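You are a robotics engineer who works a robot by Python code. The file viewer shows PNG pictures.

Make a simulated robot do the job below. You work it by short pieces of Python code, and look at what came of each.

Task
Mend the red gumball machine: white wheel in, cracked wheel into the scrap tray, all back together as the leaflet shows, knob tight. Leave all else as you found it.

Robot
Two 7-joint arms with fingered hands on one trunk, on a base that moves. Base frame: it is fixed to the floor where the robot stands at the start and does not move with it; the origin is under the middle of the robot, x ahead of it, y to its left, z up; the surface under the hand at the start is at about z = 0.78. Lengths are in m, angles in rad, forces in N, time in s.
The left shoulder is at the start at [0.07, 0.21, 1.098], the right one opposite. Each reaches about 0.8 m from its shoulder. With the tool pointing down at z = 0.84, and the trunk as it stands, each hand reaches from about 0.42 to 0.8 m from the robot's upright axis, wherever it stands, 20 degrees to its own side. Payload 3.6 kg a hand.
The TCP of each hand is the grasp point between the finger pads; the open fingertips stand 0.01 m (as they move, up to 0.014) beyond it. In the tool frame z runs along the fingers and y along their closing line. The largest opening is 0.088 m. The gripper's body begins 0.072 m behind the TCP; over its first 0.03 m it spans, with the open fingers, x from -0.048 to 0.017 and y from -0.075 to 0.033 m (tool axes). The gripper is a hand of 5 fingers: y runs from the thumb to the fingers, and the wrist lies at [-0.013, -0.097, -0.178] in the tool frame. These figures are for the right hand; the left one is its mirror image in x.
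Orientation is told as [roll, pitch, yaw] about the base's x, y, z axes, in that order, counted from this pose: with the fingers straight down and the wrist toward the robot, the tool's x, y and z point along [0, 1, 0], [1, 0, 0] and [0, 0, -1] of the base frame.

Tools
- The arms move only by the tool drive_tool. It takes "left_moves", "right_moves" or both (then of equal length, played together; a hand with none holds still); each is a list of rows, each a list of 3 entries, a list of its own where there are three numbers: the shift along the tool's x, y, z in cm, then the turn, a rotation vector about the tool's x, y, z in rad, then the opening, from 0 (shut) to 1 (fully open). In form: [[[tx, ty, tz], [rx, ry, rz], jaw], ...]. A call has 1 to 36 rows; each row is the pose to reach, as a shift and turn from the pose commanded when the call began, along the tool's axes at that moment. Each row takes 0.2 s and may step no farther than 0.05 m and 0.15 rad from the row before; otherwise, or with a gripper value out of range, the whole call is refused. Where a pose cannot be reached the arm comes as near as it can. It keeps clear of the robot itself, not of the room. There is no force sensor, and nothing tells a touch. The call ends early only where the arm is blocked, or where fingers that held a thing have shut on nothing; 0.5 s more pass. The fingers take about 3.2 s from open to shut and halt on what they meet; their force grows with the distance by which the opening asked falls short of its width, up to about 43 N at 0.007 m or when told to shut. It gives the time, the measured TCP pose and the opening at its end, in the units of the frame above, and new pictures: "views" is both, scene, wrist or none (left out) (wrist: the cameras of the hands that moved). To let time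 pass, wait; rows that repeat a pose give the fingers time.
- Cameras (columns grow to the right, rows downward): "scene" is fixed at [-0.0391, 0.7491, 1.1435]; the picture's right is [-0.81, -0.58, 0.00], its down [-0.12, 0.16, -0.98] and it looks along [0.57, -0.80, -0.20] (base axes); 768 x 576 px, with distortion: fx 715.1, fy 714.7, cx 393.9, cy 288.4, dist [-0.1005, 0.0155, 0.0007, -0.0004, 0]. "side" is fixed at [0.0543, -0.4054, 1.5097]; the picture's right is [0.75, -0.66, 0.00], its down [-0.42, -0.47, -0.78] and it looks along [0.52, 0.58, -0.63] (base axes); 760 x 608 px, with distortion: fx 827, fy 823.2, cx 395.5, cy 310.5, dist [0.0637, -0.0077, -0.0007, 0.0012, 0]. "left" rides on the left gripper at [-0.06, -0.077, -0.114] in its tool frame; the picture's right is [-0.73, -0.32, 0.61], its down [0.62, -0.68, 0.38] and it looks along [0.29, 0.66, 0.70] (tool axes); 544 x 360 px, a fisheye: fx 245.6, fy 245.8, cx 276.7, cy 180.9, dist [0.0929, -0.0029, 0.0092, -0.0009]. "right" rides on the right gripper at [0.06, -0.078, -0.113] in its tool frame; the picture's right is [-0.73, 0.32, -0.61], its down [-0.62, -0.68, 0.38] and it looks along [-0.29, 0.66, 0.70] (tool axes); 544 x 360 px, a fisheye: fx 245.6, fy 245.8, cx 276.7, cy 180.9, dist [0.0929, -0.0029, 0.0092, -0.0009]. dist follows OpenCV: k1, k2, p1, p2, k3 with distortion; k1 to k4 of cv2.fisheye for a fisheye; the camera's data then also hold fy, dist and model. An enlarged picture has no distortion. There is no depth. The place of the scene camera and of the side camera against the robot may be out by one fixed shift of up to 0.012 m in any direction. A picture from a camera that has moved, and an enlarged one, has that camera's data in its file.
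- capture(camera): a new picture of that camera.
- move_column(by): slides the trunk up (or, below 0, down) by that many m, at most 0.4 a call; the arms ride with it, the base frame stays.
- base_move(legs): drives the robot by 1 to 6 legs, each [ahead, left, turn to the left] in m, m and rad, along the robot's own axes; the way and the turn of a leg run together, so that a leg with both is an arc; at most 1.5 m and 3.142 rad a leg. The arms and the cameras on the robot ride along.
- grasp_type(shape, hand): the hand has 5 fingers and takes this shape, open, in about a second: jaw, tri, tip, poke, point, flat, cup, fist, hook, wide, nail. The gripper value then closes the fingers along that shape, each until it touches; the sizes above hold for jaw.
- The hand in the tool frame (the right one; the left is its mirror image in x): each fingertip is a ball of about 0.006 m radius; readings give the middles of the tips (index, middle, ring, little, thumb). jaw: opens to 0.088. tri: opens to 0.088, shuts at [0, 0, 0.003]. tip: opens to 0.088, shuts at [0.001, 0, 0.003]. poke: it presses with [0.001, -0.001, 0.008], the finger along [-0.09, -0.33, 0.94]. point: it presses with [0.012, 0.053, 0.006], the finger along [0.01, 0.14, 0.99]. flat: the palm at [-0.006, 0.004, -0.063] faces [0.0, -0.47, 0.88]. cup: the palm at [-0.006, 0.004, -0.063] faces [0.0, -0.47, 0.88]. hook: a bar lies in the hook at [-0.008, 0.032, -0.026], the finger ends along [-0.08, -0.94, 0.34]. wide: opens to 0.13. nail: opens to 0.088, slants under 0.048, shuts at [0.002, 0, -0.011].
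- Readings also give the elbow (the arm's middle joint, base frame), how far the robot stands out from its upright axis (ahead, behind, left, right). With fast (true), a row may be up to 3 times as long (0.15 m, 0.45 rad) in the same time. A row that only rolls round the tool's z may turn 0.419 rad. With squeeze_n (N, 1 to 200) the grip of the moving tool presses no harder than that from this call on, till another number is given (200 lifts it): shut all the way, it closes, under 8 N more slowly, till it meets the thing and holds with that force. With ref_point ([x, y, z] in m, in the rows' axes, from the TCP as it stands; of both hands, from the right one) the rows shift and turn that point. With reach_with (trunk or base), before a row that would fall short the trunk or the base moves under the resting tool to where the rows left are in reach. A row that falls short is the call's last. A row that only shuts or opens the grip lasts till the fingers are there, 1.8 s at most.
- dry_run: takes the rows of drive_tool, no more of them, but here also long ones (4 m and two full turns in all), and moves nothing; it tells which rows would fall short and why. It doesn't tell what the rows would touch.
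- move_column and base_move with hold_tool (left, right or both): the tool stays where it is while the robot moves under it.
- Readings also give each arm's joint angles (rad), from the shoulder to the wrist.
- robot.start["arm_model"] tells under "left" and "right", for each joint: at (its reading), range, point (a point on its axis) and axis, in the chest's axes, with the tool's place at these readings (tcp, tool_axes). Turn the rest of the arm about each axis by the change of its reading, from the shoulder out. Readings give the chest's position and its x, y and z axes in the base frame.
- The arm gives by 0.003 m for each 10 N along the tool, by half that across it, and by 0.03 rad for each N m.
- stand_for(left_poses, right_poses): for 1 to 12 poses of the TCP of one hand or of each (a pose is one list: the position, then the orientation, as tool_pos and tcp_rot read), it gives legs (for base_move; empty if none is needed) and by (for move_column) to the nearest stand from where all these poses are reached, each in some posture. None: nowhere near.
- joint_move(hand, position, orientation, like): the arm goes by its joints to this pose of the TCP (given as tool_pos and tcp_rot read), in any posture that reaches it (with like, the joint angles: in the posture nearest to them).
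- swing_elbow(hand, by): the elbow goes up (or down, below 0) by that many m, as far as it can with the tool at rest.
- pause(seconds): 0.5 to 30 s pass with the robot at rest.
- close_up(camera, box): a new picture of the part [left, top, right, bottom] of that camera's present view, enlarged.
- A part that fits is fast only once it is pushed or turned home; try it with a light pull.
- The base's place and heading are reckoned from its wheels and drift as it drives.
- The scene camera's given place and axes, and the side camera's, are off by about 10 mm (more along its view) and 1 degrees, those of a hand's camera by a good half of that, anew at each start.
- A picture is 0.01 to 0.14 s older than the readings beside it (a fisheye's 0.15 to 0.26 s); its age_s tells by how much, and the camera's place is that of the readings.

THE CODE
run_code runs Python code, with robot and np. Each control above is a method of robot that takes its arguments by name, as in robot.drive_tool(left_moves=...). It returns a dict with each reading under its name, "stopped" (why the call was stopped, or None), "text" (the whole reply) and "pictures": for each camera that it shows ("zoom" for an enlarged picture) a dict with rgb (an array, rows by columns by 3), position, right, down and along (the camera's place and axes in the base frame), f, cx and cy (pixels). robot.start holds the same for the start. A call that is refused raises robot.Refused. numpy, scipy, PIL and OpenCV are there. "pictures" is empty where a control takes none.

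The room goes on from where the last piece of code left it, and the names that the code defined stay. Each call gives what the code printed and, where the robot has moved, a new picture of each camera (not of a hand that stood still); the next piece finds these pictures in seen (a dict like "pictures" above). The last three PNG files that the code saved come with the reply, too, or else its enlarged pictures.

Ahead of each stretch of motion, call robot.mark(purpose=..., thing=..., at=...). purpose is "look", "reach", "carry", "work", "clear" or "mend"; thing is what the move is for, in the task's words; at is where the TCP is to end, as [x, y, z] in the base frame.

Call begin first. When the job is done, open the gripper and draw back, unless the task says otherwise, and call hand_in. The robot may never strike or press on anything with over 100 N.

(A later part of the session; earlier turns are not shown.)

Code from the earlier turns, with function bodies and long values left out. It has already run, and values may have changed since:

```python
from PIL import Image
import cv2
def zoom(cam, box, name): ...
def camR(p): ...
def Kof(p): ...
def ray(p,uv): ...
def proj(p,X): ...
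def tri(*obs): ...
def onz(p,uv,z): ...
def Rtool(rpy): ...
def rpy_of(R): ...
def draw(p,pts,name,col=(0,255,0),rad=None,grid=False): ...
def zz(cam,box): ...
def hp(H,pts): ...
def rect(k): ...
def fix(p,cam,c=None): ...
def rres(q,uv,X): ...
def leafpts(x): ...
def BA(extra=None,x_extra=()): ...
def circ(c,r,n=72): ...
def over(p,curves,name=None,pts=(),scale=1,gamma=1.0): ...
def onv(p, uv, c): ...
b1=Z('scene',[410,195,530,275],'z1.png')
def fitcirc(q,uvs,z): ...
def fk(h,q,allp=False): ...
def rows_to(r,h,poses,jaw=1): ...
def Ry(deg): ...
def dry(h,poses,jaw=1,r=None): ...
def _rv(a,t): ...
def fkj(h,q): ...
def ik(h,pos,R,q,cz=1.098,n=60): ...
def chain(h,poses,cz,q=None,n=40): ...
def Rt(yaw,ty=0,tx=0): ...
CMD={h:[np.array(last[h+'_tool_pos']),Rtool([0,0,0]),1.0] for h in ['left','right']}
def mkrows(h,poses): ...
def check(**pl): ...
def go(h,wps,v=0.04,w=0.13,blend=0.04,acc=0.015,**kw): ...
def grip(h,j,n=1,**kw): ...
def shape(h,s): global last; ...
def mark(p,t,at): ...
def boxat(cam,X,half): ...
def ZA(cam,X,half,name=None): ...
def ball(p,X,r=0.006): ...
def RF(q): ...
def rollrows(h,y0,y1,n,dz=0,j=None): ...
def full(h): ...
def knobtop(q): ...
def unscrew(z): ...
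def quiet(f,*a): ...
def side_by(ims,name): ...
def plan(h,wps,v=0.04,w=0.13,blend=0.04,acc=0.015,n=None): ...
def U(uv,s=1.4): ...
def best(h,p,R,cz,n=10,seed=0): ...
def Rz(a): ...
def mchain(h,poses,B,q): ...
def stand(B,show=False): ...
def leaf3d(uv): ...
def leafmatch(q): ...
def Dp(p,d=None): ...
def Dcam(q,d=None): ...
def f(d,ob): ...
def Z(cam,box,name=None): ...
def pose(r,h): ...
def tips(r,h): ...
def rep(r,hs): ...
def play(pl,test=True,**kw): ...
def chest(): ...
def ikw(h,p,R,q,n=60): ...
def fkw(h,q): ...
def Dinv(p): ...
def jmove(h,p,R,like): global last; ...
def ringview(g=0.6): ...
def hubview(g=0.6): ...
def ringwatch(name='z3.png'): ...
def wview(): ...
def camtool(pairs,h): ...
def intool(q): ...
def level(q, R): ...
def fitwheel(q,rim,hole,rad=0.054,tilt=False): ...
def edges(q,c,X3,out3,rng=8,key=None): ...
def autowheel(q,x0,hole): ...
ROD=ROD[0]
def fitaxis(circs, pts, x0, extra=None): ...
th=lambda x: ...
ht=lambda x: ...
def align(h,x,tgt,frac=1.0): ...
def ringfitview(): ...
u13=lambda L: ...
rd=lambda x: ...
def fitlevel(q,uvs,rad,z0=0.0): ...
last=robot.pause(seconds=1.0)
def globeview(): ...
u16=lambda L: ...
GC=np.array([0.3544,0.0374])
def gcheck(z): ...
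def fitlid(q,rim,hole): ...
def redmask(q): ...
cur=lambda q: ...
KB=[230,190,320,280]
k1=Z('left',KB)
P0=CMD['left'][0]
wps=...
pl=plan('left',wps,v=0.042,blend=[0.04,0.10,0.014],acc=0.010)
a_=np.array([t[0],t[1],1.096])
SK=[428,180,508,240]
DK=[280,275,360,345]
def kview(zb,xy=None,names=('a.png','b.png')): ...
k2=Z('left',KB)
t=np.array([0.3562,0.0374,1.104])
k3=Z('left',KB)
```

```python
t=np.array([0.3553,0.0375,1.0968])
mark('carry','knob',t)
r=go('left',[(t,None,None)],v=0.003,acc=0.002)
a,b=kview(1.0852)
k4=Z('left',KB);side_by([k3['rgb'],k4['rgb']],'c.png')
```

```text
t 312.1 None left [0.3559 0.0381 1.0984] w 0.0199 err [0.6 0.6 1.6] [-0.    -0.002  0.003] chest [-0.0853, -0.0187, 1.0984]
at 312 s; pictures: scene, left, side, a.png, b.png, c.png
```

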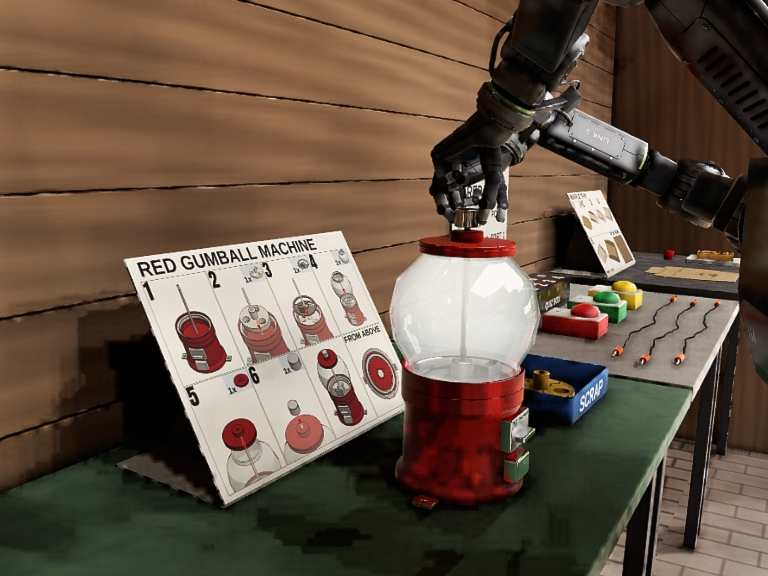

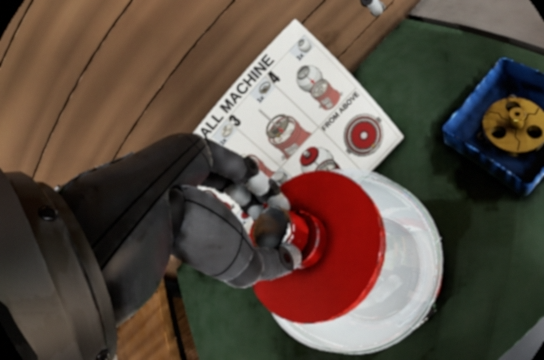

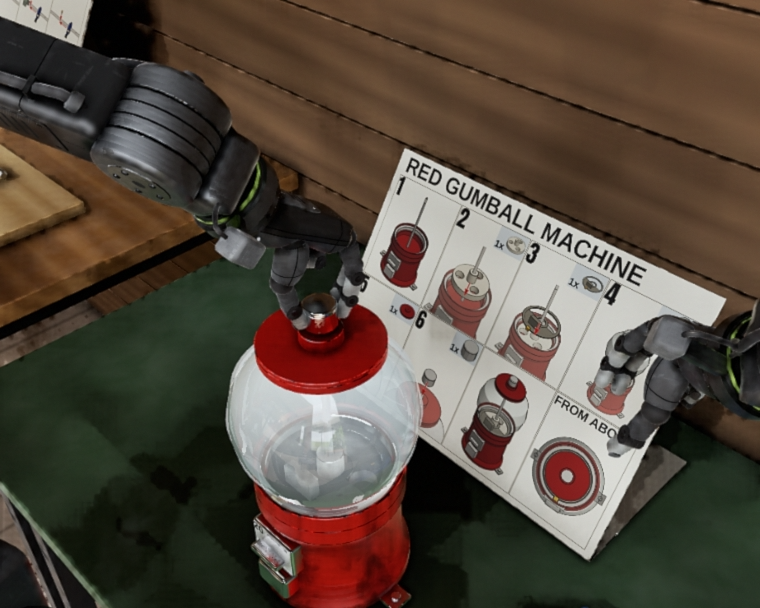

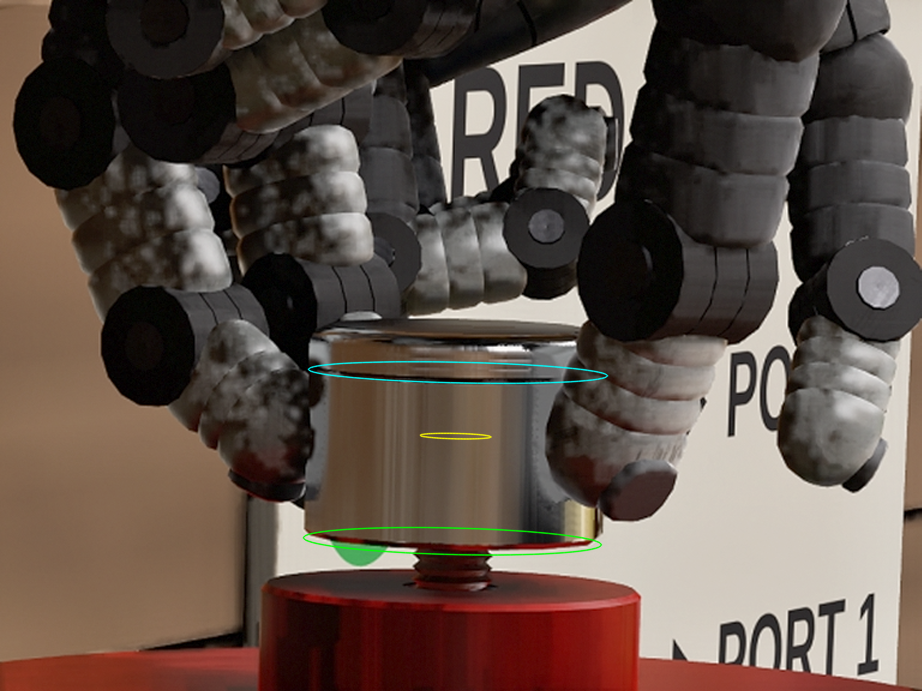

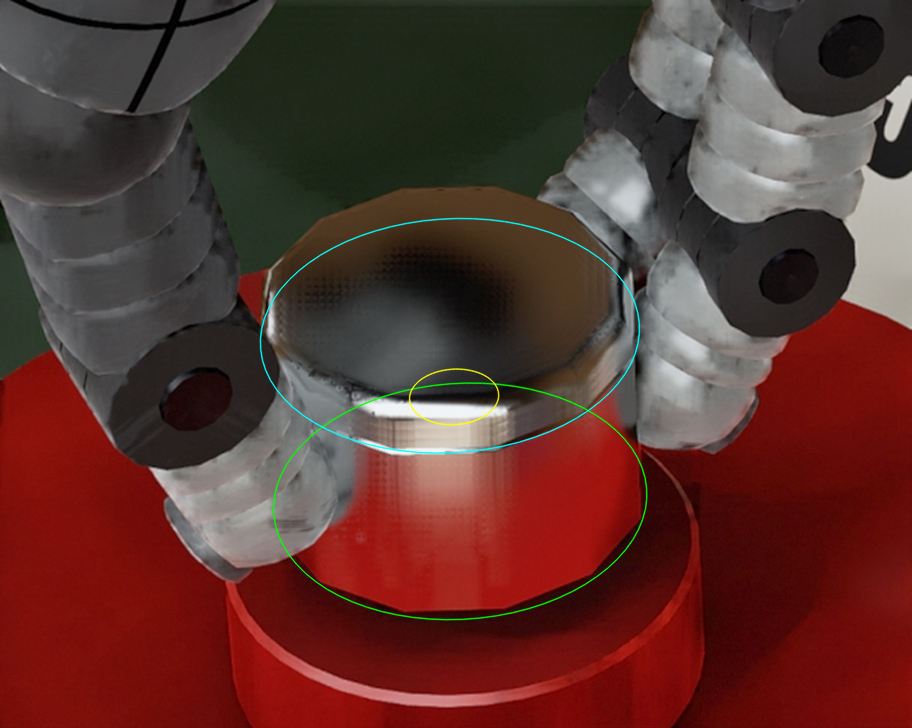

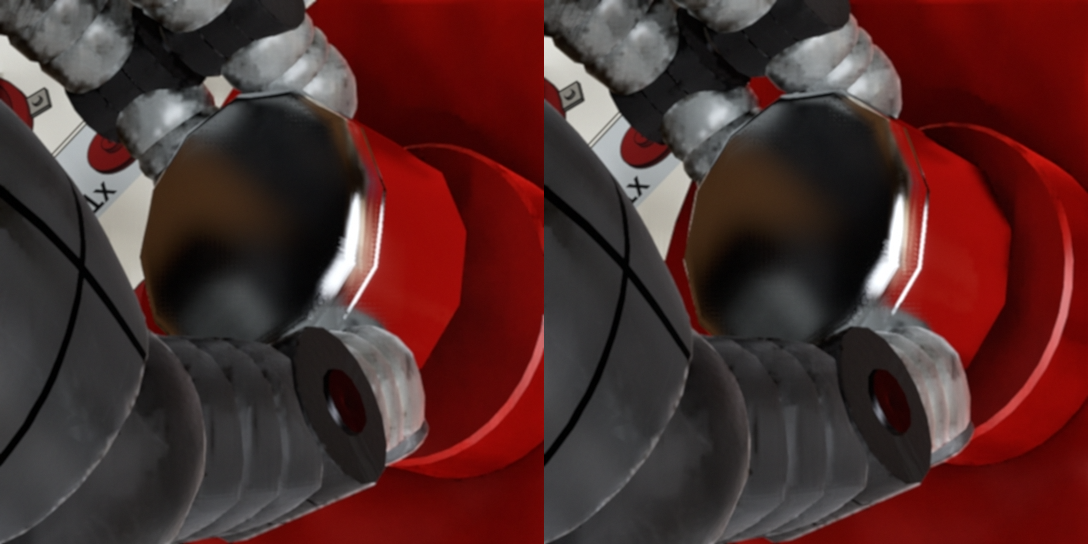

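```python
t=np.array([0.3552,0.0372,1.0958])
mark('work','knob',t)
r=go('left',[(t,Ry(-88),None)],w=0.14,acc=0.012)
a,b=kview(1.0852)
k5=Z('left',KB);side_by([k4['rgb'],k5['rgb']],'c.png')
print(last['left_joint angles'],last["left joints allow a turn about the tool's z of"],last['left_elbow'],last['left_fingertips'])
```

```text
t 314.8 None left [0.3549 0.0373 1.0982] w 0.0203 err [-0.3  0.1  2.4] [-0.005 -0.001  0.005] chest [-0.085, -0.0185, 1.0981]
[1.911, 0.185, -1.461, 1.381, 2.269, -1.272, -0.668] [0.349, -2.443] [0.1567, 0.3359, 1.2057] [[-0.0069, 0.0169, 0.0031], [0.0085, 0.0155, 0.003], [0.0205, -0.0043, -0.056], [0.0311, -0.004, -0.0602], [-0.0007, -0.018, 0.0018]]
at 315 s; pictures: scene, left, side, a.png, b.png, c.png
```

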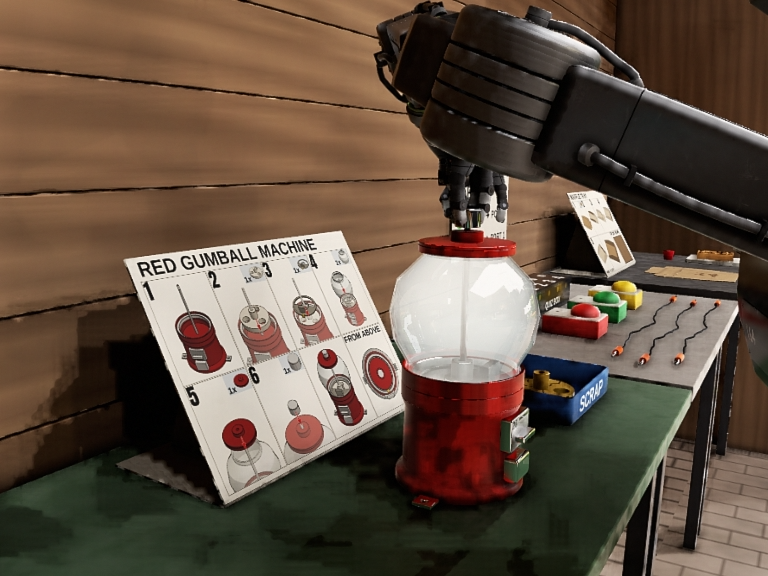

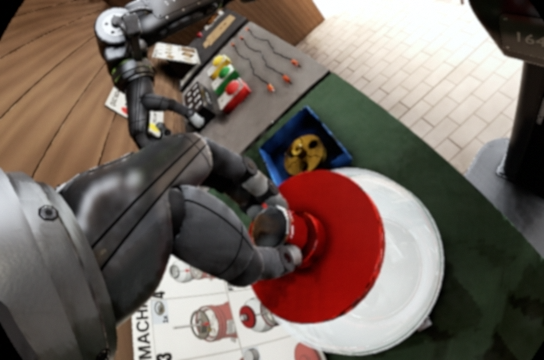

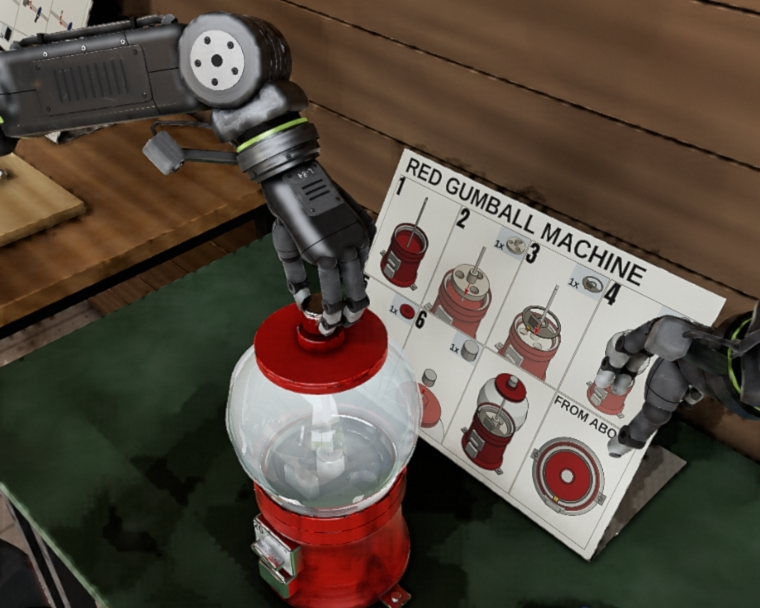

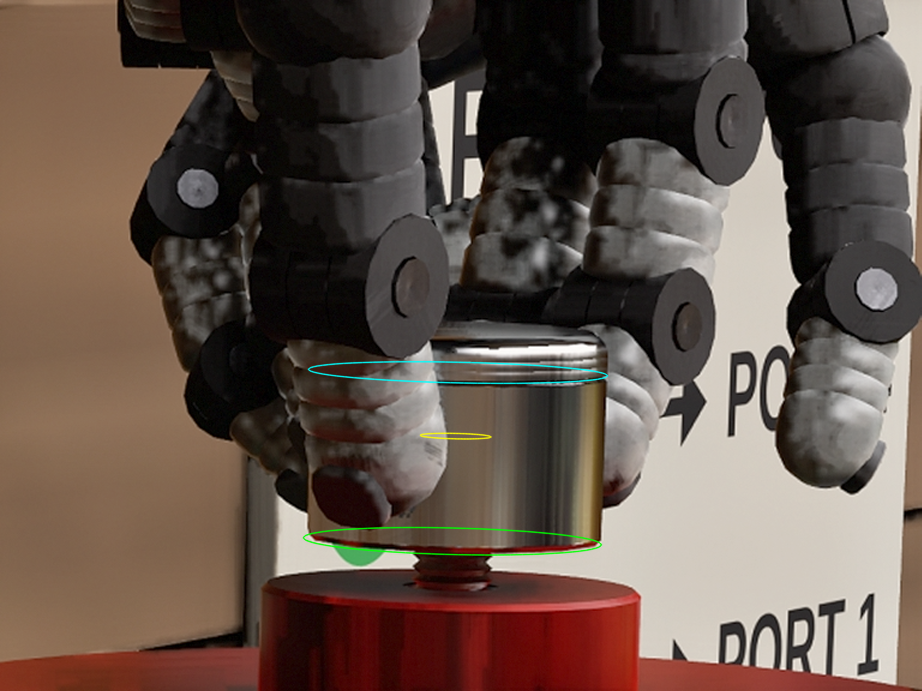

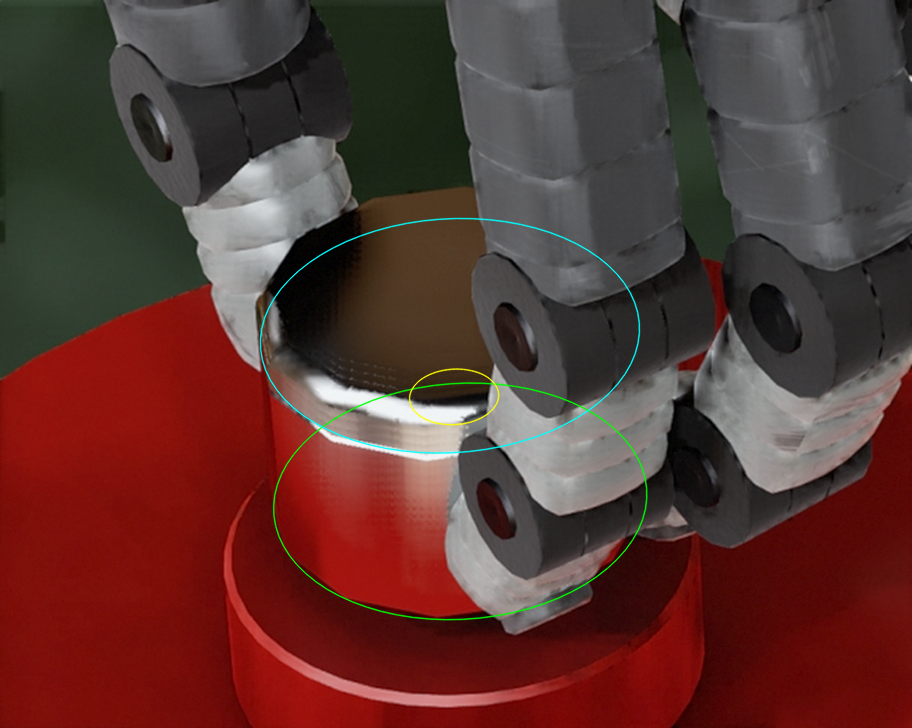

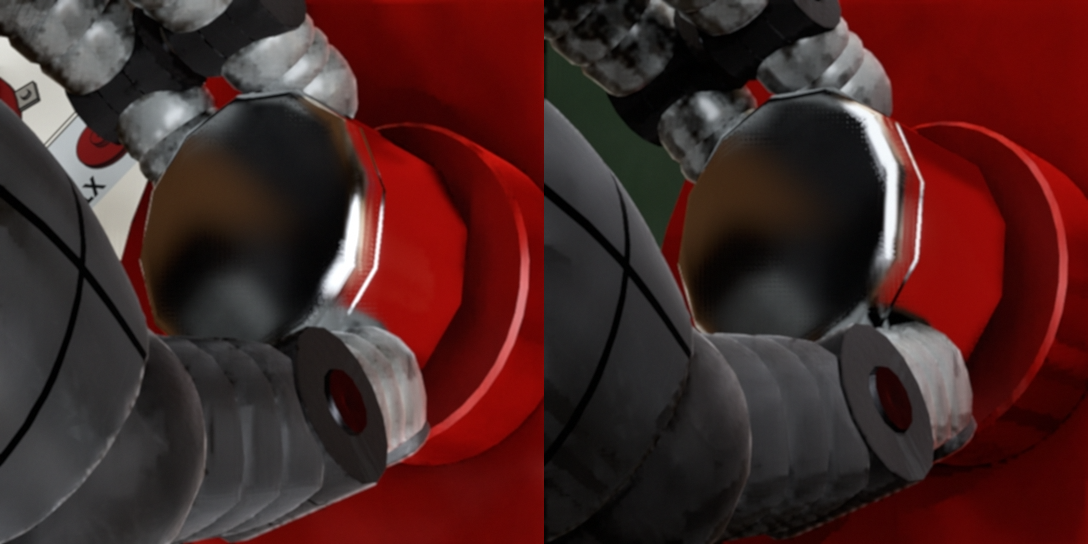

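```python
AX=np.array([0.3551,0.0373]);hist=[(83,a,k5)]
def screw(zb,sq=18,y0=32,y1=-88,n=14,dz=-0.0012,back=-88):
    kp=np.array([AX[0],AX[1],zb+0.0122])
    mark('work','knob',kp+[0,0,dz])
    grip('left',0.47)
    p0=CMD['left'][0];rr=rollrows('left',back,y0,9)
    play({'left':[(p0+(kp-p0)*(i+1)/9,R,j) for i,(p,R,j) in enumerate(rr)]})
    grip('left',0.0,squeeze_n=sq);k0=Z('left',KB)
    play({'left':rollrows('left',y0,y1,n,dz=dz)})
    hist.append((hist[-1][0]+y0-y1,Z('scene',SK),Z('left',KB),k0))
def showh(n=3):
    ims=[]
    for h_ in hist[-n:]:
        im=over(h_[1],[circ(np.array([ROD[0],ROD[1],1.0802+0.0168]),0.0148),circ(np.array([ROD[0],ROD[1],1.0852+0.0168]),0.0148)],gamma=0.75,scale=2)[480:1060,660:1100].copy()
        cv2.putText(im,str(h_[0]),(5,25),0,0.8,(255,255,0),2);ims.append(im)
    side_by(ims,'a.png');side_by([hist[-1][3]['rgb'],hist[-1][2]['rgb']],'b.png')
screw(1.0852);screw(1.0848);showh()
```

```text
t 316.6 None left [0.3547 0.0379 1.0964] w 0.041 err [-0.5  0.7  0.6] [-0.003  0.001  0.004] chest [-0.0848, -0.0181, 1.098]
t 319.0 None left [0.3552 0.0372 1.0959] w 0.0412 err [ 0.1 -0.1 -1.5] [-0.001 -0.002  0.003] chest [-0.0853, -0.0187, 1.0983]
t 320.8 None left [0.355  0.0361 1.0962] w 0.0193 err [-0.1 -1.2 -1.2] [-0.004  0.    -0.001] chest [-0.0841, -0.0186, 1.0972]
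t 324.1 None left [0.3542 0.0369 1.0964] w 0.019 err [-0.9 -0.4  0.2] [-0.001  0.003 -0.004] chest [-0.0844, -0.0174, 1.0987]
t 325.7 None left [0.3559 0.0382 1.0963] w 0.0416 err [0.8 0.9 0.1] [0.001 0.004 0.   ] chest [-0.0849, -0.0179, 1.098]
t 328.1 None left [0.3544 0.0388 1.0974] w 0.0416 err [-0.7  1.5  0.4] [-0.006  0.002 -0.001] chest [-0.0853, -0.0184, 1.0976]
t 329.9 None left [0.3547 0.0388 1.0974] w 0.0182 err [-0.4  1.5  0.4] [-0.005  0.002 -0.004] chest [-0.0852, -0.0183, 1.0976]
t 333.3 None left [0.3556 0.0375 1.0956] w 0.0188 err [ 0.5  0.2 -0.2] [-0.006  0.004 -0.001] chest [-0.0836, -0.019, 1.0982]
at 333 s; pictures: scene, side, a.png, b.png
```

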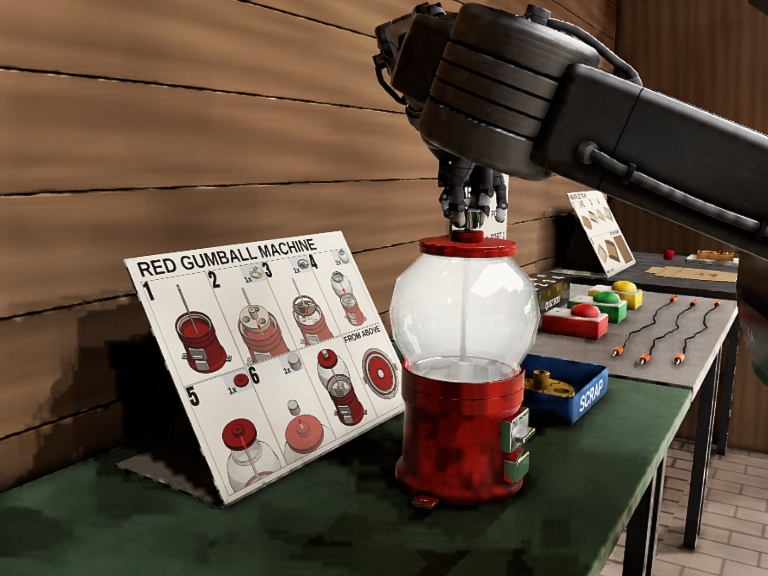

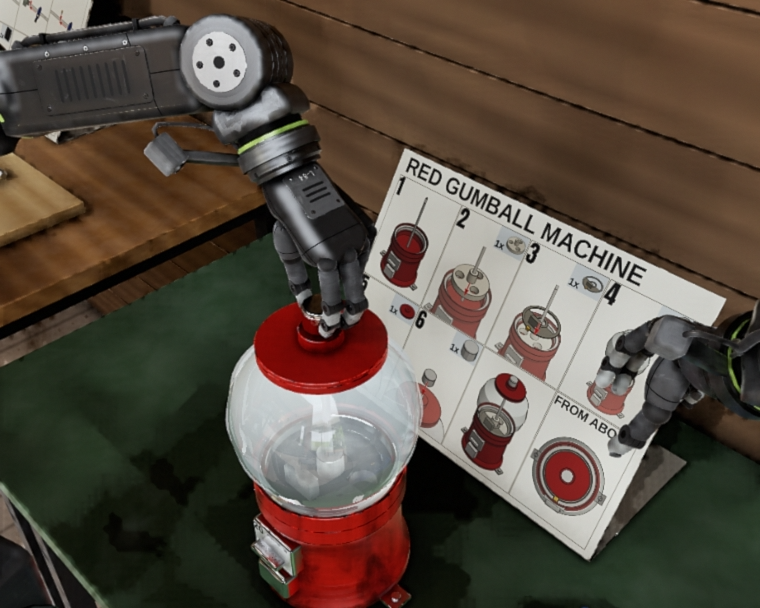

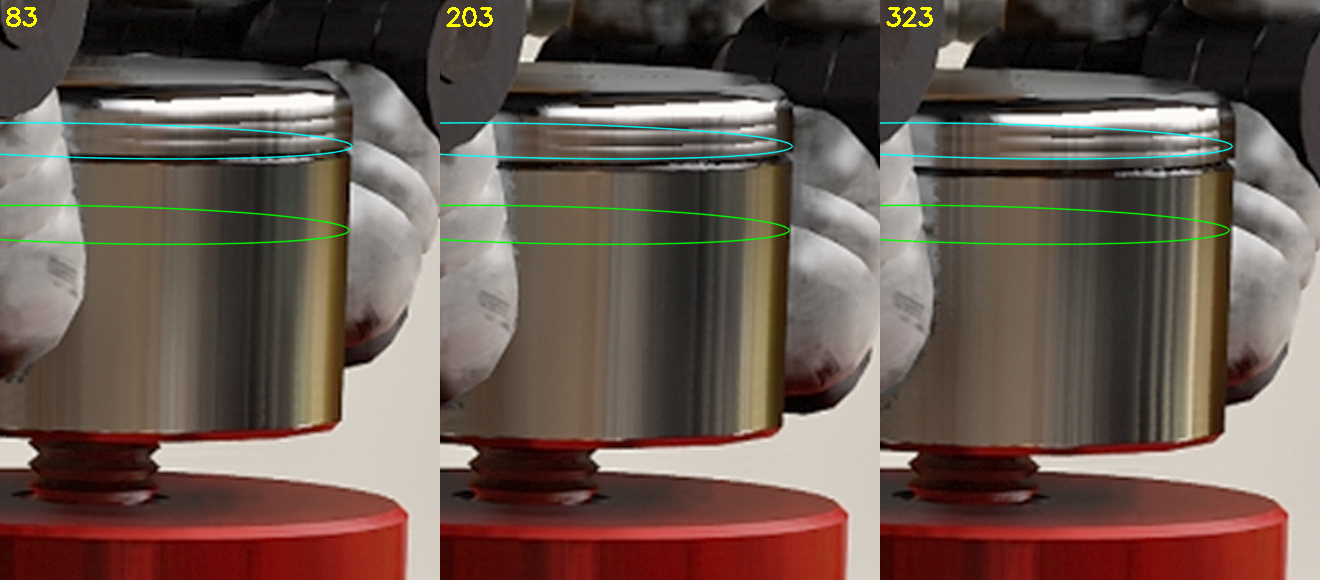

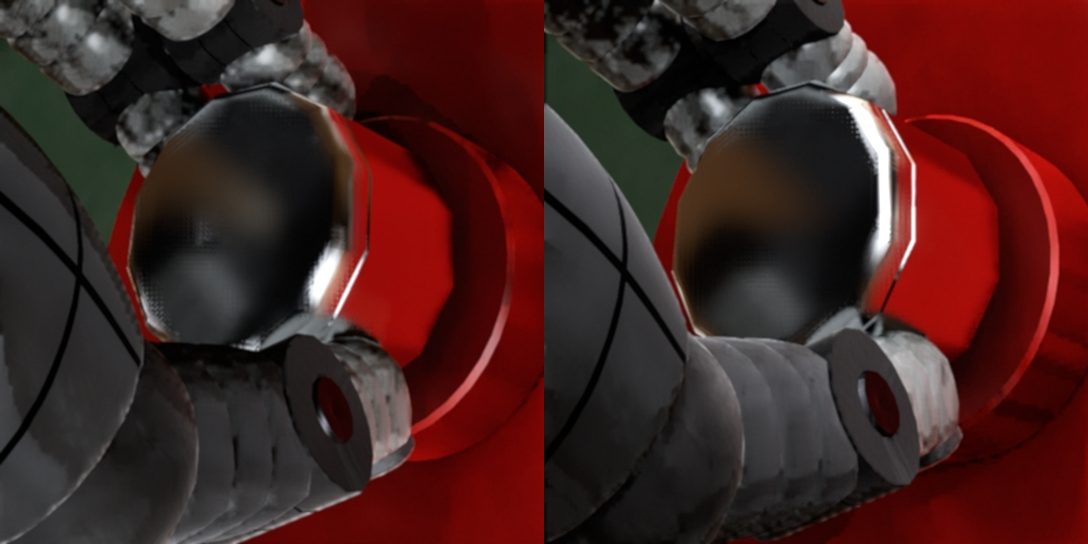

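```python
zb=1.0844
for i in range(7):
    quiet(screw,zb+0.0006); zb-=0.000417
    P,R_=pose(last,'left');print(hist[-1][0],np.round(P,4),last['left_grip_width'],last['left_tcp_rot'])
H=hist[:];hist[:]=[H[2],H[5],H[-1]];showh();hist[:]=H
```

```text
t 339.1 None left [0.356  0.0379 1.096 ] w 0.0177 err [ 0.9  0.6 -1.2] [ 0.005 -0.    -0.001] chest [-0.0844, -0.0189, 1.0981]
t 342.4 None left [0.3546 0.0379 1.0953] w 0.0186 err [-0.5  0.6 -0.7] [-0.003  0.001  0.002] chest [-0.0851, -0.0179, 1.0981]
443 [0.3546 0.0379 1.0953] 0.0186 [-0.001, -0.003, -1.529]
t 348.2 None left [0.3553 0.0375 1.0959] w 0.0213 err [ 0.2  0.2 -0.9] [-0.001 -0.001  0.002] chest [-0.0845, -0.0183, 1.0981]
t 351.5 None left [0.3545 0.0373 1.0957] w 0.0192 err [-0.6 -0.   0.1] [-0.002  0.008  0.002] chest [-0.085, -0.0186, 1.0982]
563 [0.3545 0.0373 1.0957] 0.0192 [-0.008, -0.002, -1.529]
t 357.5 None left [0.3541 0.0364 1.0956] w 0.0192 err [-1.  -0.9 -0.8] [ 0.     0.005 -0.004] chest [-0.0855, -0.0182, 1.0976]
t 360.8 None left [0.3551 0.0384 1.0959] w 0.0188 err [-0.   1.1  0.7] [0.001 0.002 0.001] chest [-0.0851, -0.018, 1.0984]
683 [0.3551 0.0384 1.0959] 0.0188 [-0.002, 0.001, -1.53]
t 366.5 None left [0.355  0.0366 1.0952] w 0.0201 err [-0.1 -0.7 -0.7] [-0.004  0.001 -0.003] chest [-0.0848, -0.017, 1.0989]
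t 369.8 None left [0.3559 0.0362 1.0951] w 0.0195 err [ 0.8 -1.1  0.4] [-0.003  0.006  0.   ] chest [-0.0838, -0.0189, 1.099]
803 [0.3559 0.0362 1.0951] 0.0195 [-0.006, -0.003, -1.531]
t 375.8 None left [0.3558 0.0378 1.0948] w 0.0189 err [ 0.7  0.5 -0.7] [-0.002  0.003 -0.004] chest [-0.0838, -0.0187, 1.0975]
t 379.2 None left [0.356  0.037  1.0944] w 0.0175 err [ 0.9 -0.3  0.1] [-0.003 -0.001  0.001] chest [-0.085, -0.0182, 1.0985]
923 [0.356  0.037  1.0944] 0.0175 [0.001, -0.003, -1.53]
t 384.9 None left [0.3537 0.0369 1.0945] w 0.0208 err [-1.4 -0.4 -0.6] [-0.004  0.002 -0.003] chest [-0.0844, -0.0179, 1.0987]
t 388.2 None left [0.3568 0.0379 1.094 ] w 0.0194 err [1.7 0.6 0.1] [ 0.     0.    -0.005] chest [-0.0837, -0.0181, 1.0976]
1043 [0.3568 0.0379 1.094 ] 0.0194 [0.0, 0.0, -1.536]
t 394.0 None left [0.3563 0.0382 1.0947] w 0.0191 err [1.2 0.9 0. ] [-0.001  0.    -0.001] chest [-0.0846, -0.0199, 1.0986]
t 397.3 None left [0.3551 0.0371 1.0943] w 0.0188 err [-0.  -0.2  0.8] [-0.005  0.001 -0.003] chest [-0.0854, -0.0196, 1.0991]
1163 [0.3551 0.0371 1.0943] 0.0188 [-0.001, -0.005, -1.534]
at 397 s; pictures: scene, side, a.png, b.png
```

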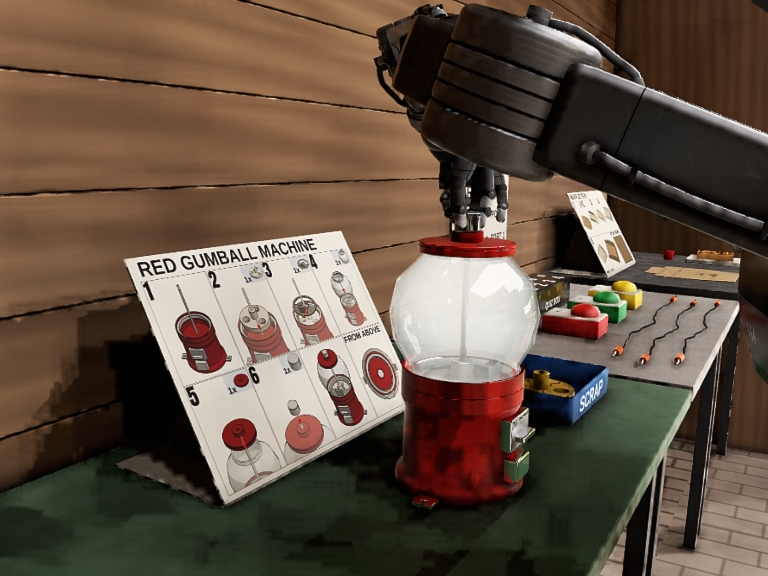

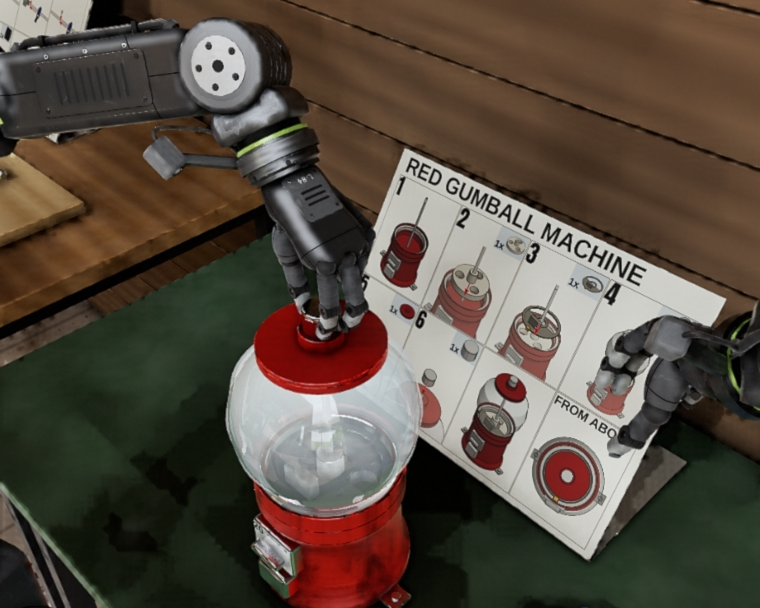

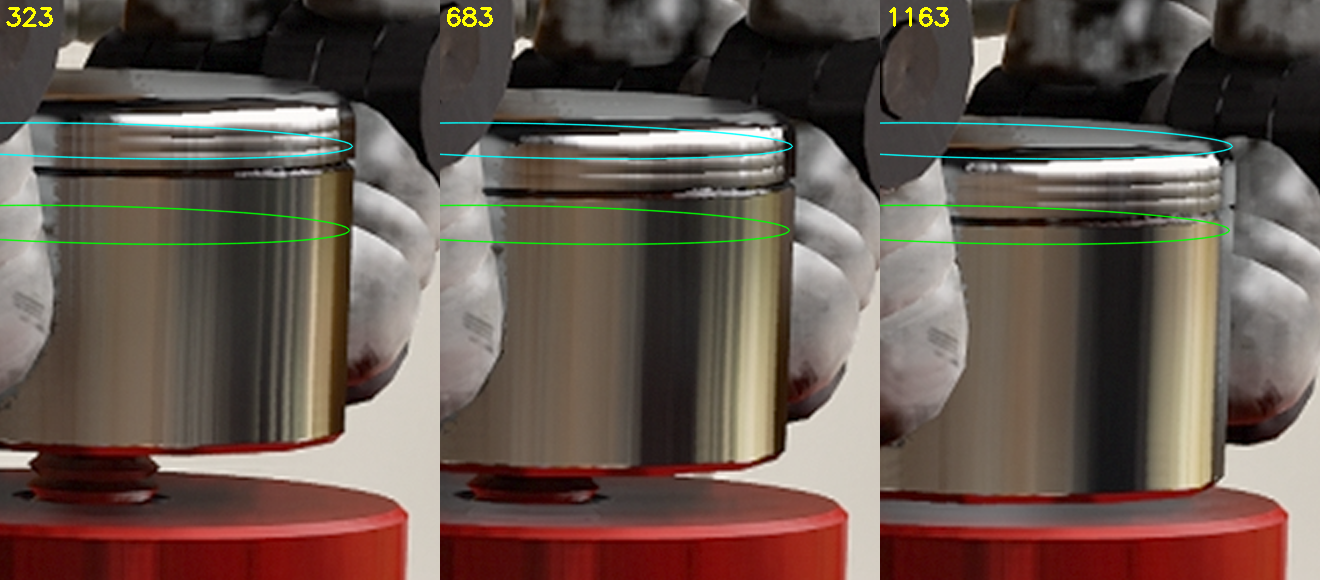

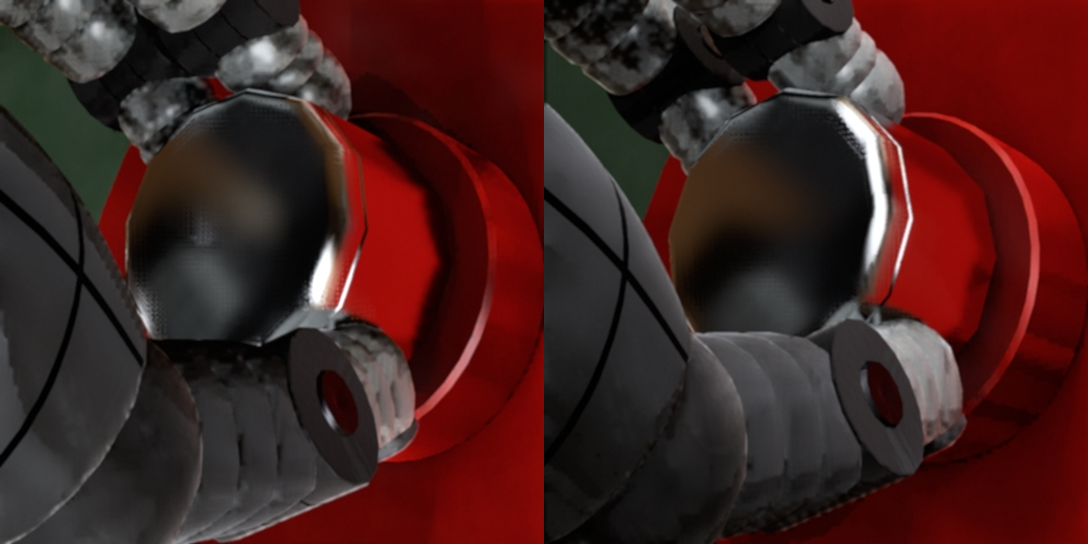

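```python
for i in range(2):
    screw(zb+0.0006,sq=20); zb-=0.000417
    print(hist[-1][0],last['left_tcp_rot'])
showh()
def cmp0(name='c.png'):
    q=Z('scene',[410,195,530,275]);f=lambda p:cv2.resize((255*(p['rgb'][125:300,330:480]/255.)**0.75).astype(np.uint8),None,fx=4,fy=4,interpolation=cv2.INTER_CUBIC)
    side_by([f(b1),f(q)],name);return q
q=cmp0()
```

```text
t 399.1 None left [0.3555 0.0378 1.0924] w 0.0412 err [ 0.4  0.5 -1.1] [-0.     0.001 -0.001] chest [-0.0843, -0.0181, 1.099]
t 401.6 None left [0.3552 0.0372 1.0958] w 0.0408 err [ 0.1 -0.1  1.5] [ 0.    -0.006 -0.001] chest [-0.0848, -0.0185, 1.0986]
t 403.2 None left [0.3563 0.0373 1.094 ] w 0.0186 err [ 1.2 -0.  -0.3] [-0.    -0.004 -0.001] chest [-0.0838, -0.0181, 1.0979]
t 406.5 None left [0.3547 0.0363 1.0924] w 0.0175 err [-0.4 -1.  -0.7] [-0.002 -0.002  0.   ] chest [-0.0847, -0.0186, 1.0973]
1283 [0.002, -0.002, -1.531]
t 408.3 None left [0.3555 0.0379 1.093 ] w 0.0415 err [ 0.4  0.6 -0.1] [0. 0. 0.] chest [-0.085, -0.0174, 1.0975]
t 410.7 None left [0.3549 0.0369 1.0942] w 0.0415 err [-0.2 -0.4  0.3] [ 0.     0.001 -0.   ] chest [-0.0853, -0.0179, 1.0972]
t 412.5 None left [0.355  0.0366 1.0937] w 0.0184 err [-0.1 -0.7 -0.2] [ 0.     0.001 -0.   ] chest [-0.085, -0.0173, 1.0972]
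t 415.8 None left [0.3556 0.0351 1.0933] w 0.0181 err [ 0.5 -2.2  0.6] [-0.005  0.004 -0.001] chest [-0.0851, -0.0171, 1.098]
1403 [-0.004, -0.005, -1.532]
at 416 s; pictures: scene, side, a.png, b.png, c.png
```

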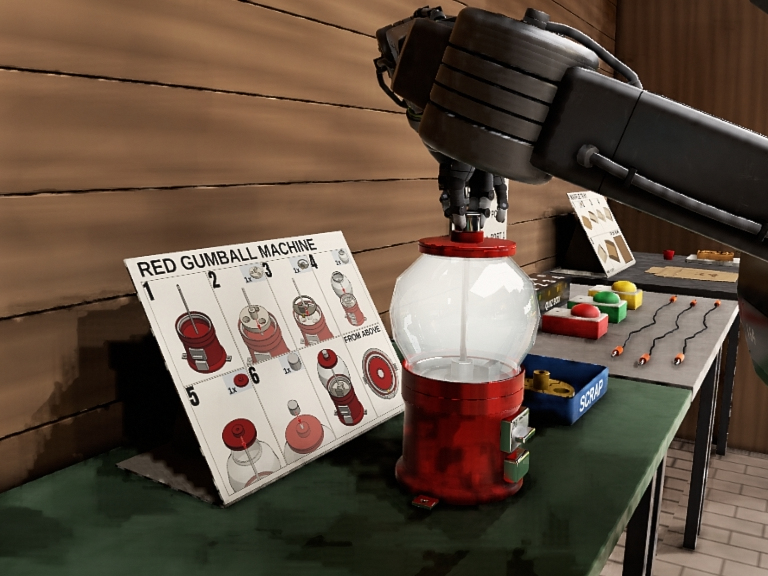

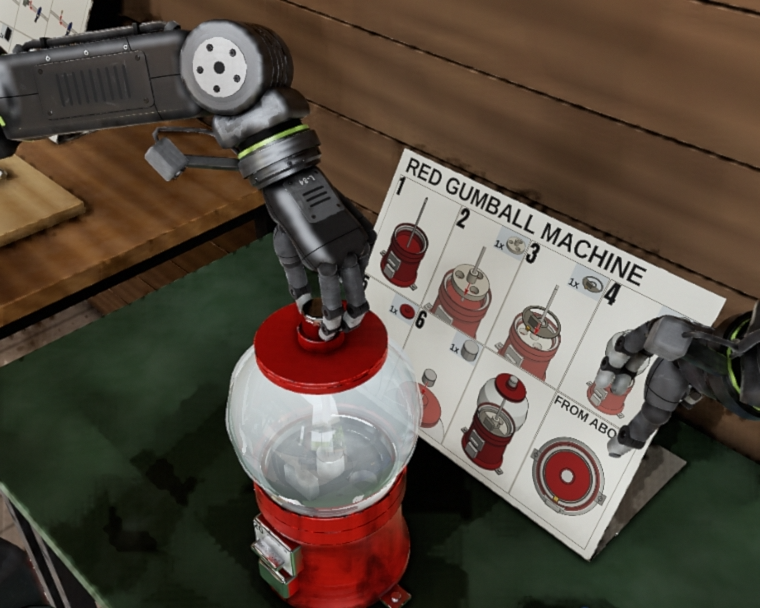

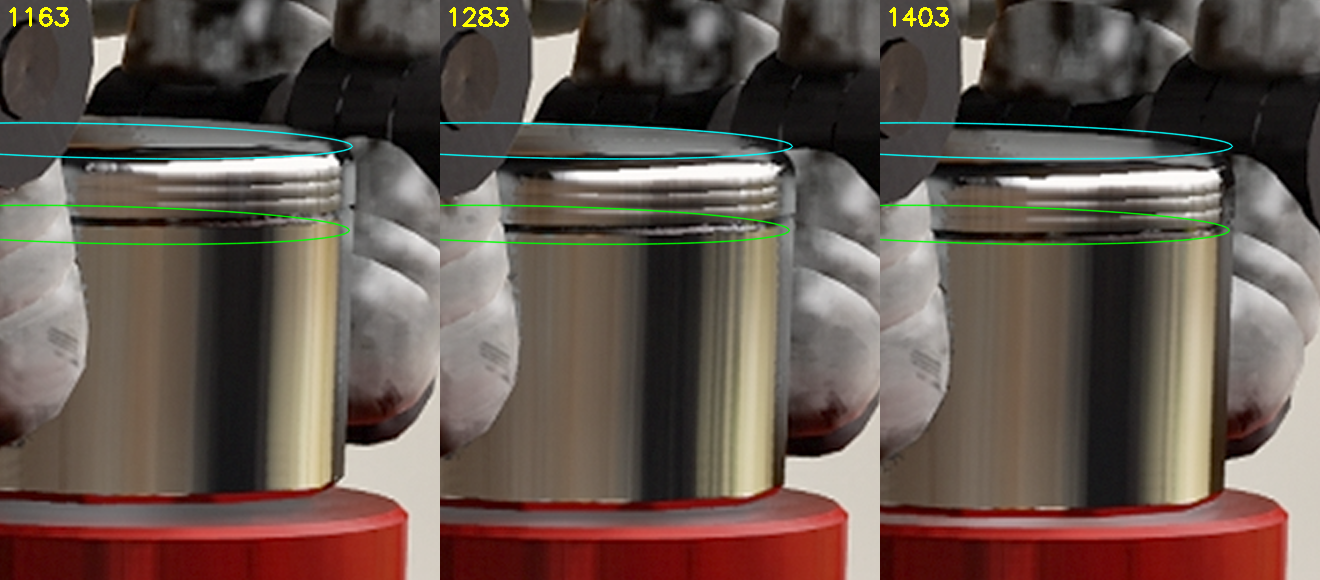

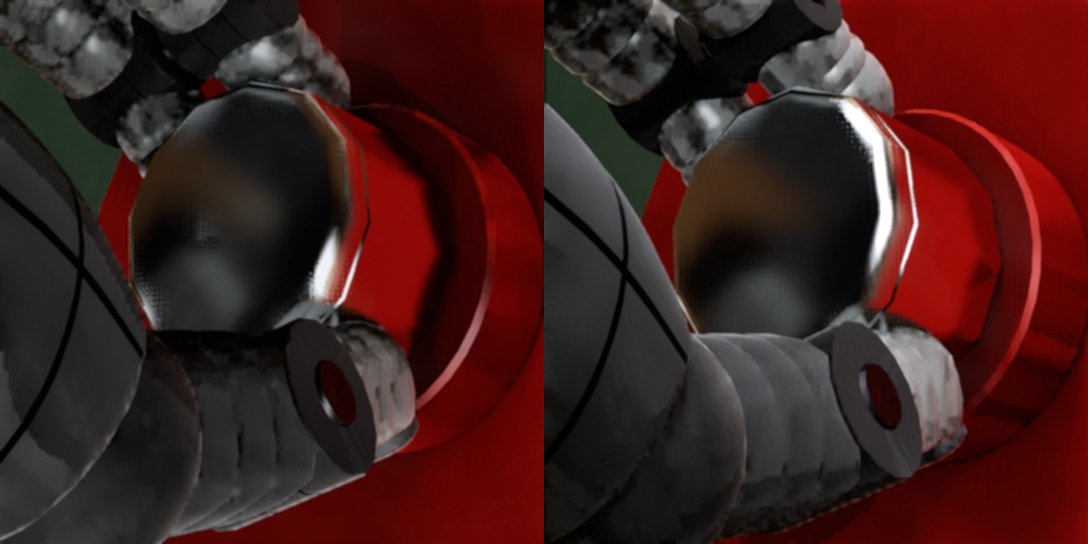

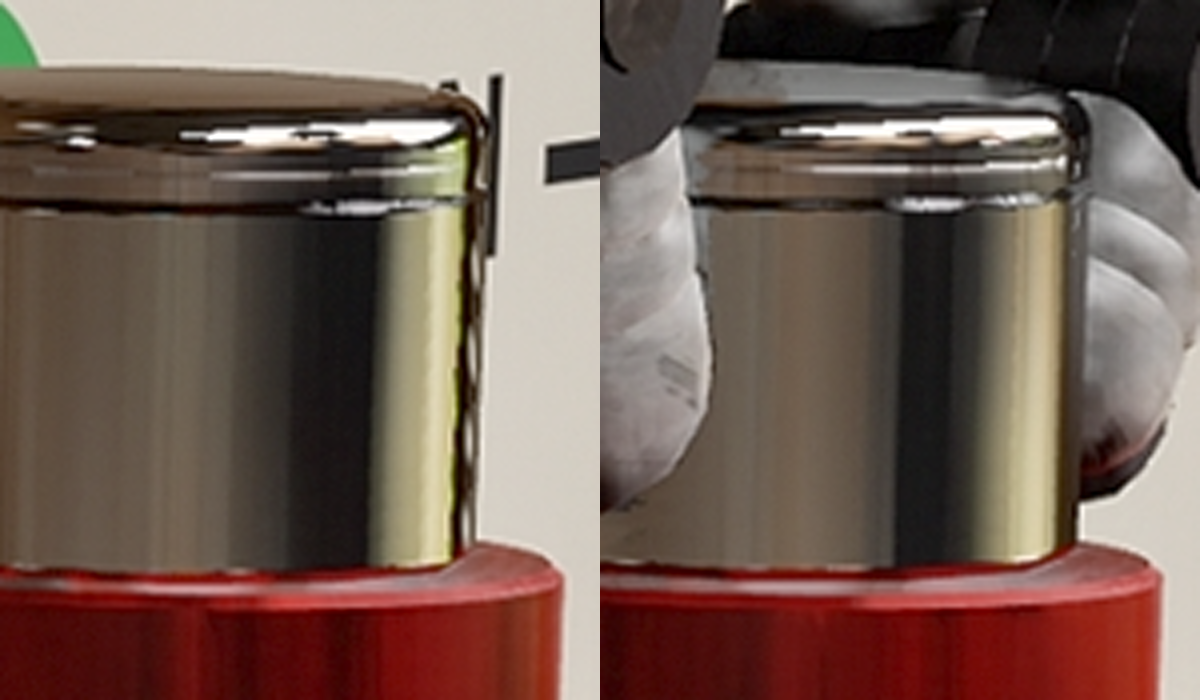

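```python
screw(1.0808,sq=35,y0=32,y1=-8,n=7,dz=-0.0003)
def vview(q,yaw,zg=1.0802+0.0168):
    C=np.array([ROD[0],ROD[1],zg]);cur=[]
    for k in range(12):
        a=np.radians(30*k);d=np.array([np.cos(a),np.sin(a),0]);cur.append(np.array([C+0.0165*d,C+0.0185*d]))
    return over(q,cur,gamma=0.8)
fin=[(-8,hist[-1][2],Z('side',DK),hist[-1][1])]
side_by([hist[-1][3]['rgb'],hist[-1][2]['rgb']],'a.png');Image.fromarray(vview(fin[-1][2],-8)).save('b.png');q=cmp0()
print(last['left_tcp_rot'],last['left_fingertips'])
```

```text
t 417.4 None left [0.3552 0.0349 1.0931] w 0.0403 err [ 0.1 -2.4  0.4] [-0.003  0.004 -0.001] chest [-0.085, -0.0174, 1.098]
t 419.8 None left [0.3553 0.0373 1.0937] w 0.0398 err [ 0.2 -0.   0.7] [-0.002  0.003  0.004] chest [-0.0843, -0.0191, 1.0975]
t 421.4 None left [0.3556 0.0373 1.0935] w 0.0147 err [ 0.5 -0.   0.5] [-0.001  0.     0.002] chest [-0.0838, -0.019, 1.0975]
t 423.4 None left [0.3553 0.0368 1.0935] w 0.0146 err [ 0.2 -0.5  0.8] [ 0.004 -0.002 -0.   ] chest [-0.0843, -0.0192, 1.0972]
[0.004, -0.001, -0.135] [[-0.0069, 0.0146, 0.0043], [0.0085, 0.0163, 0.0031], [0.021, -0.0036, -0.0557], [0.0303, -0.0044, -0.0591], [-0.0024, -0.0155, 0.0021]]
at 423 s; pictures: scene, left, side, a.png, b.png, c.png
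```

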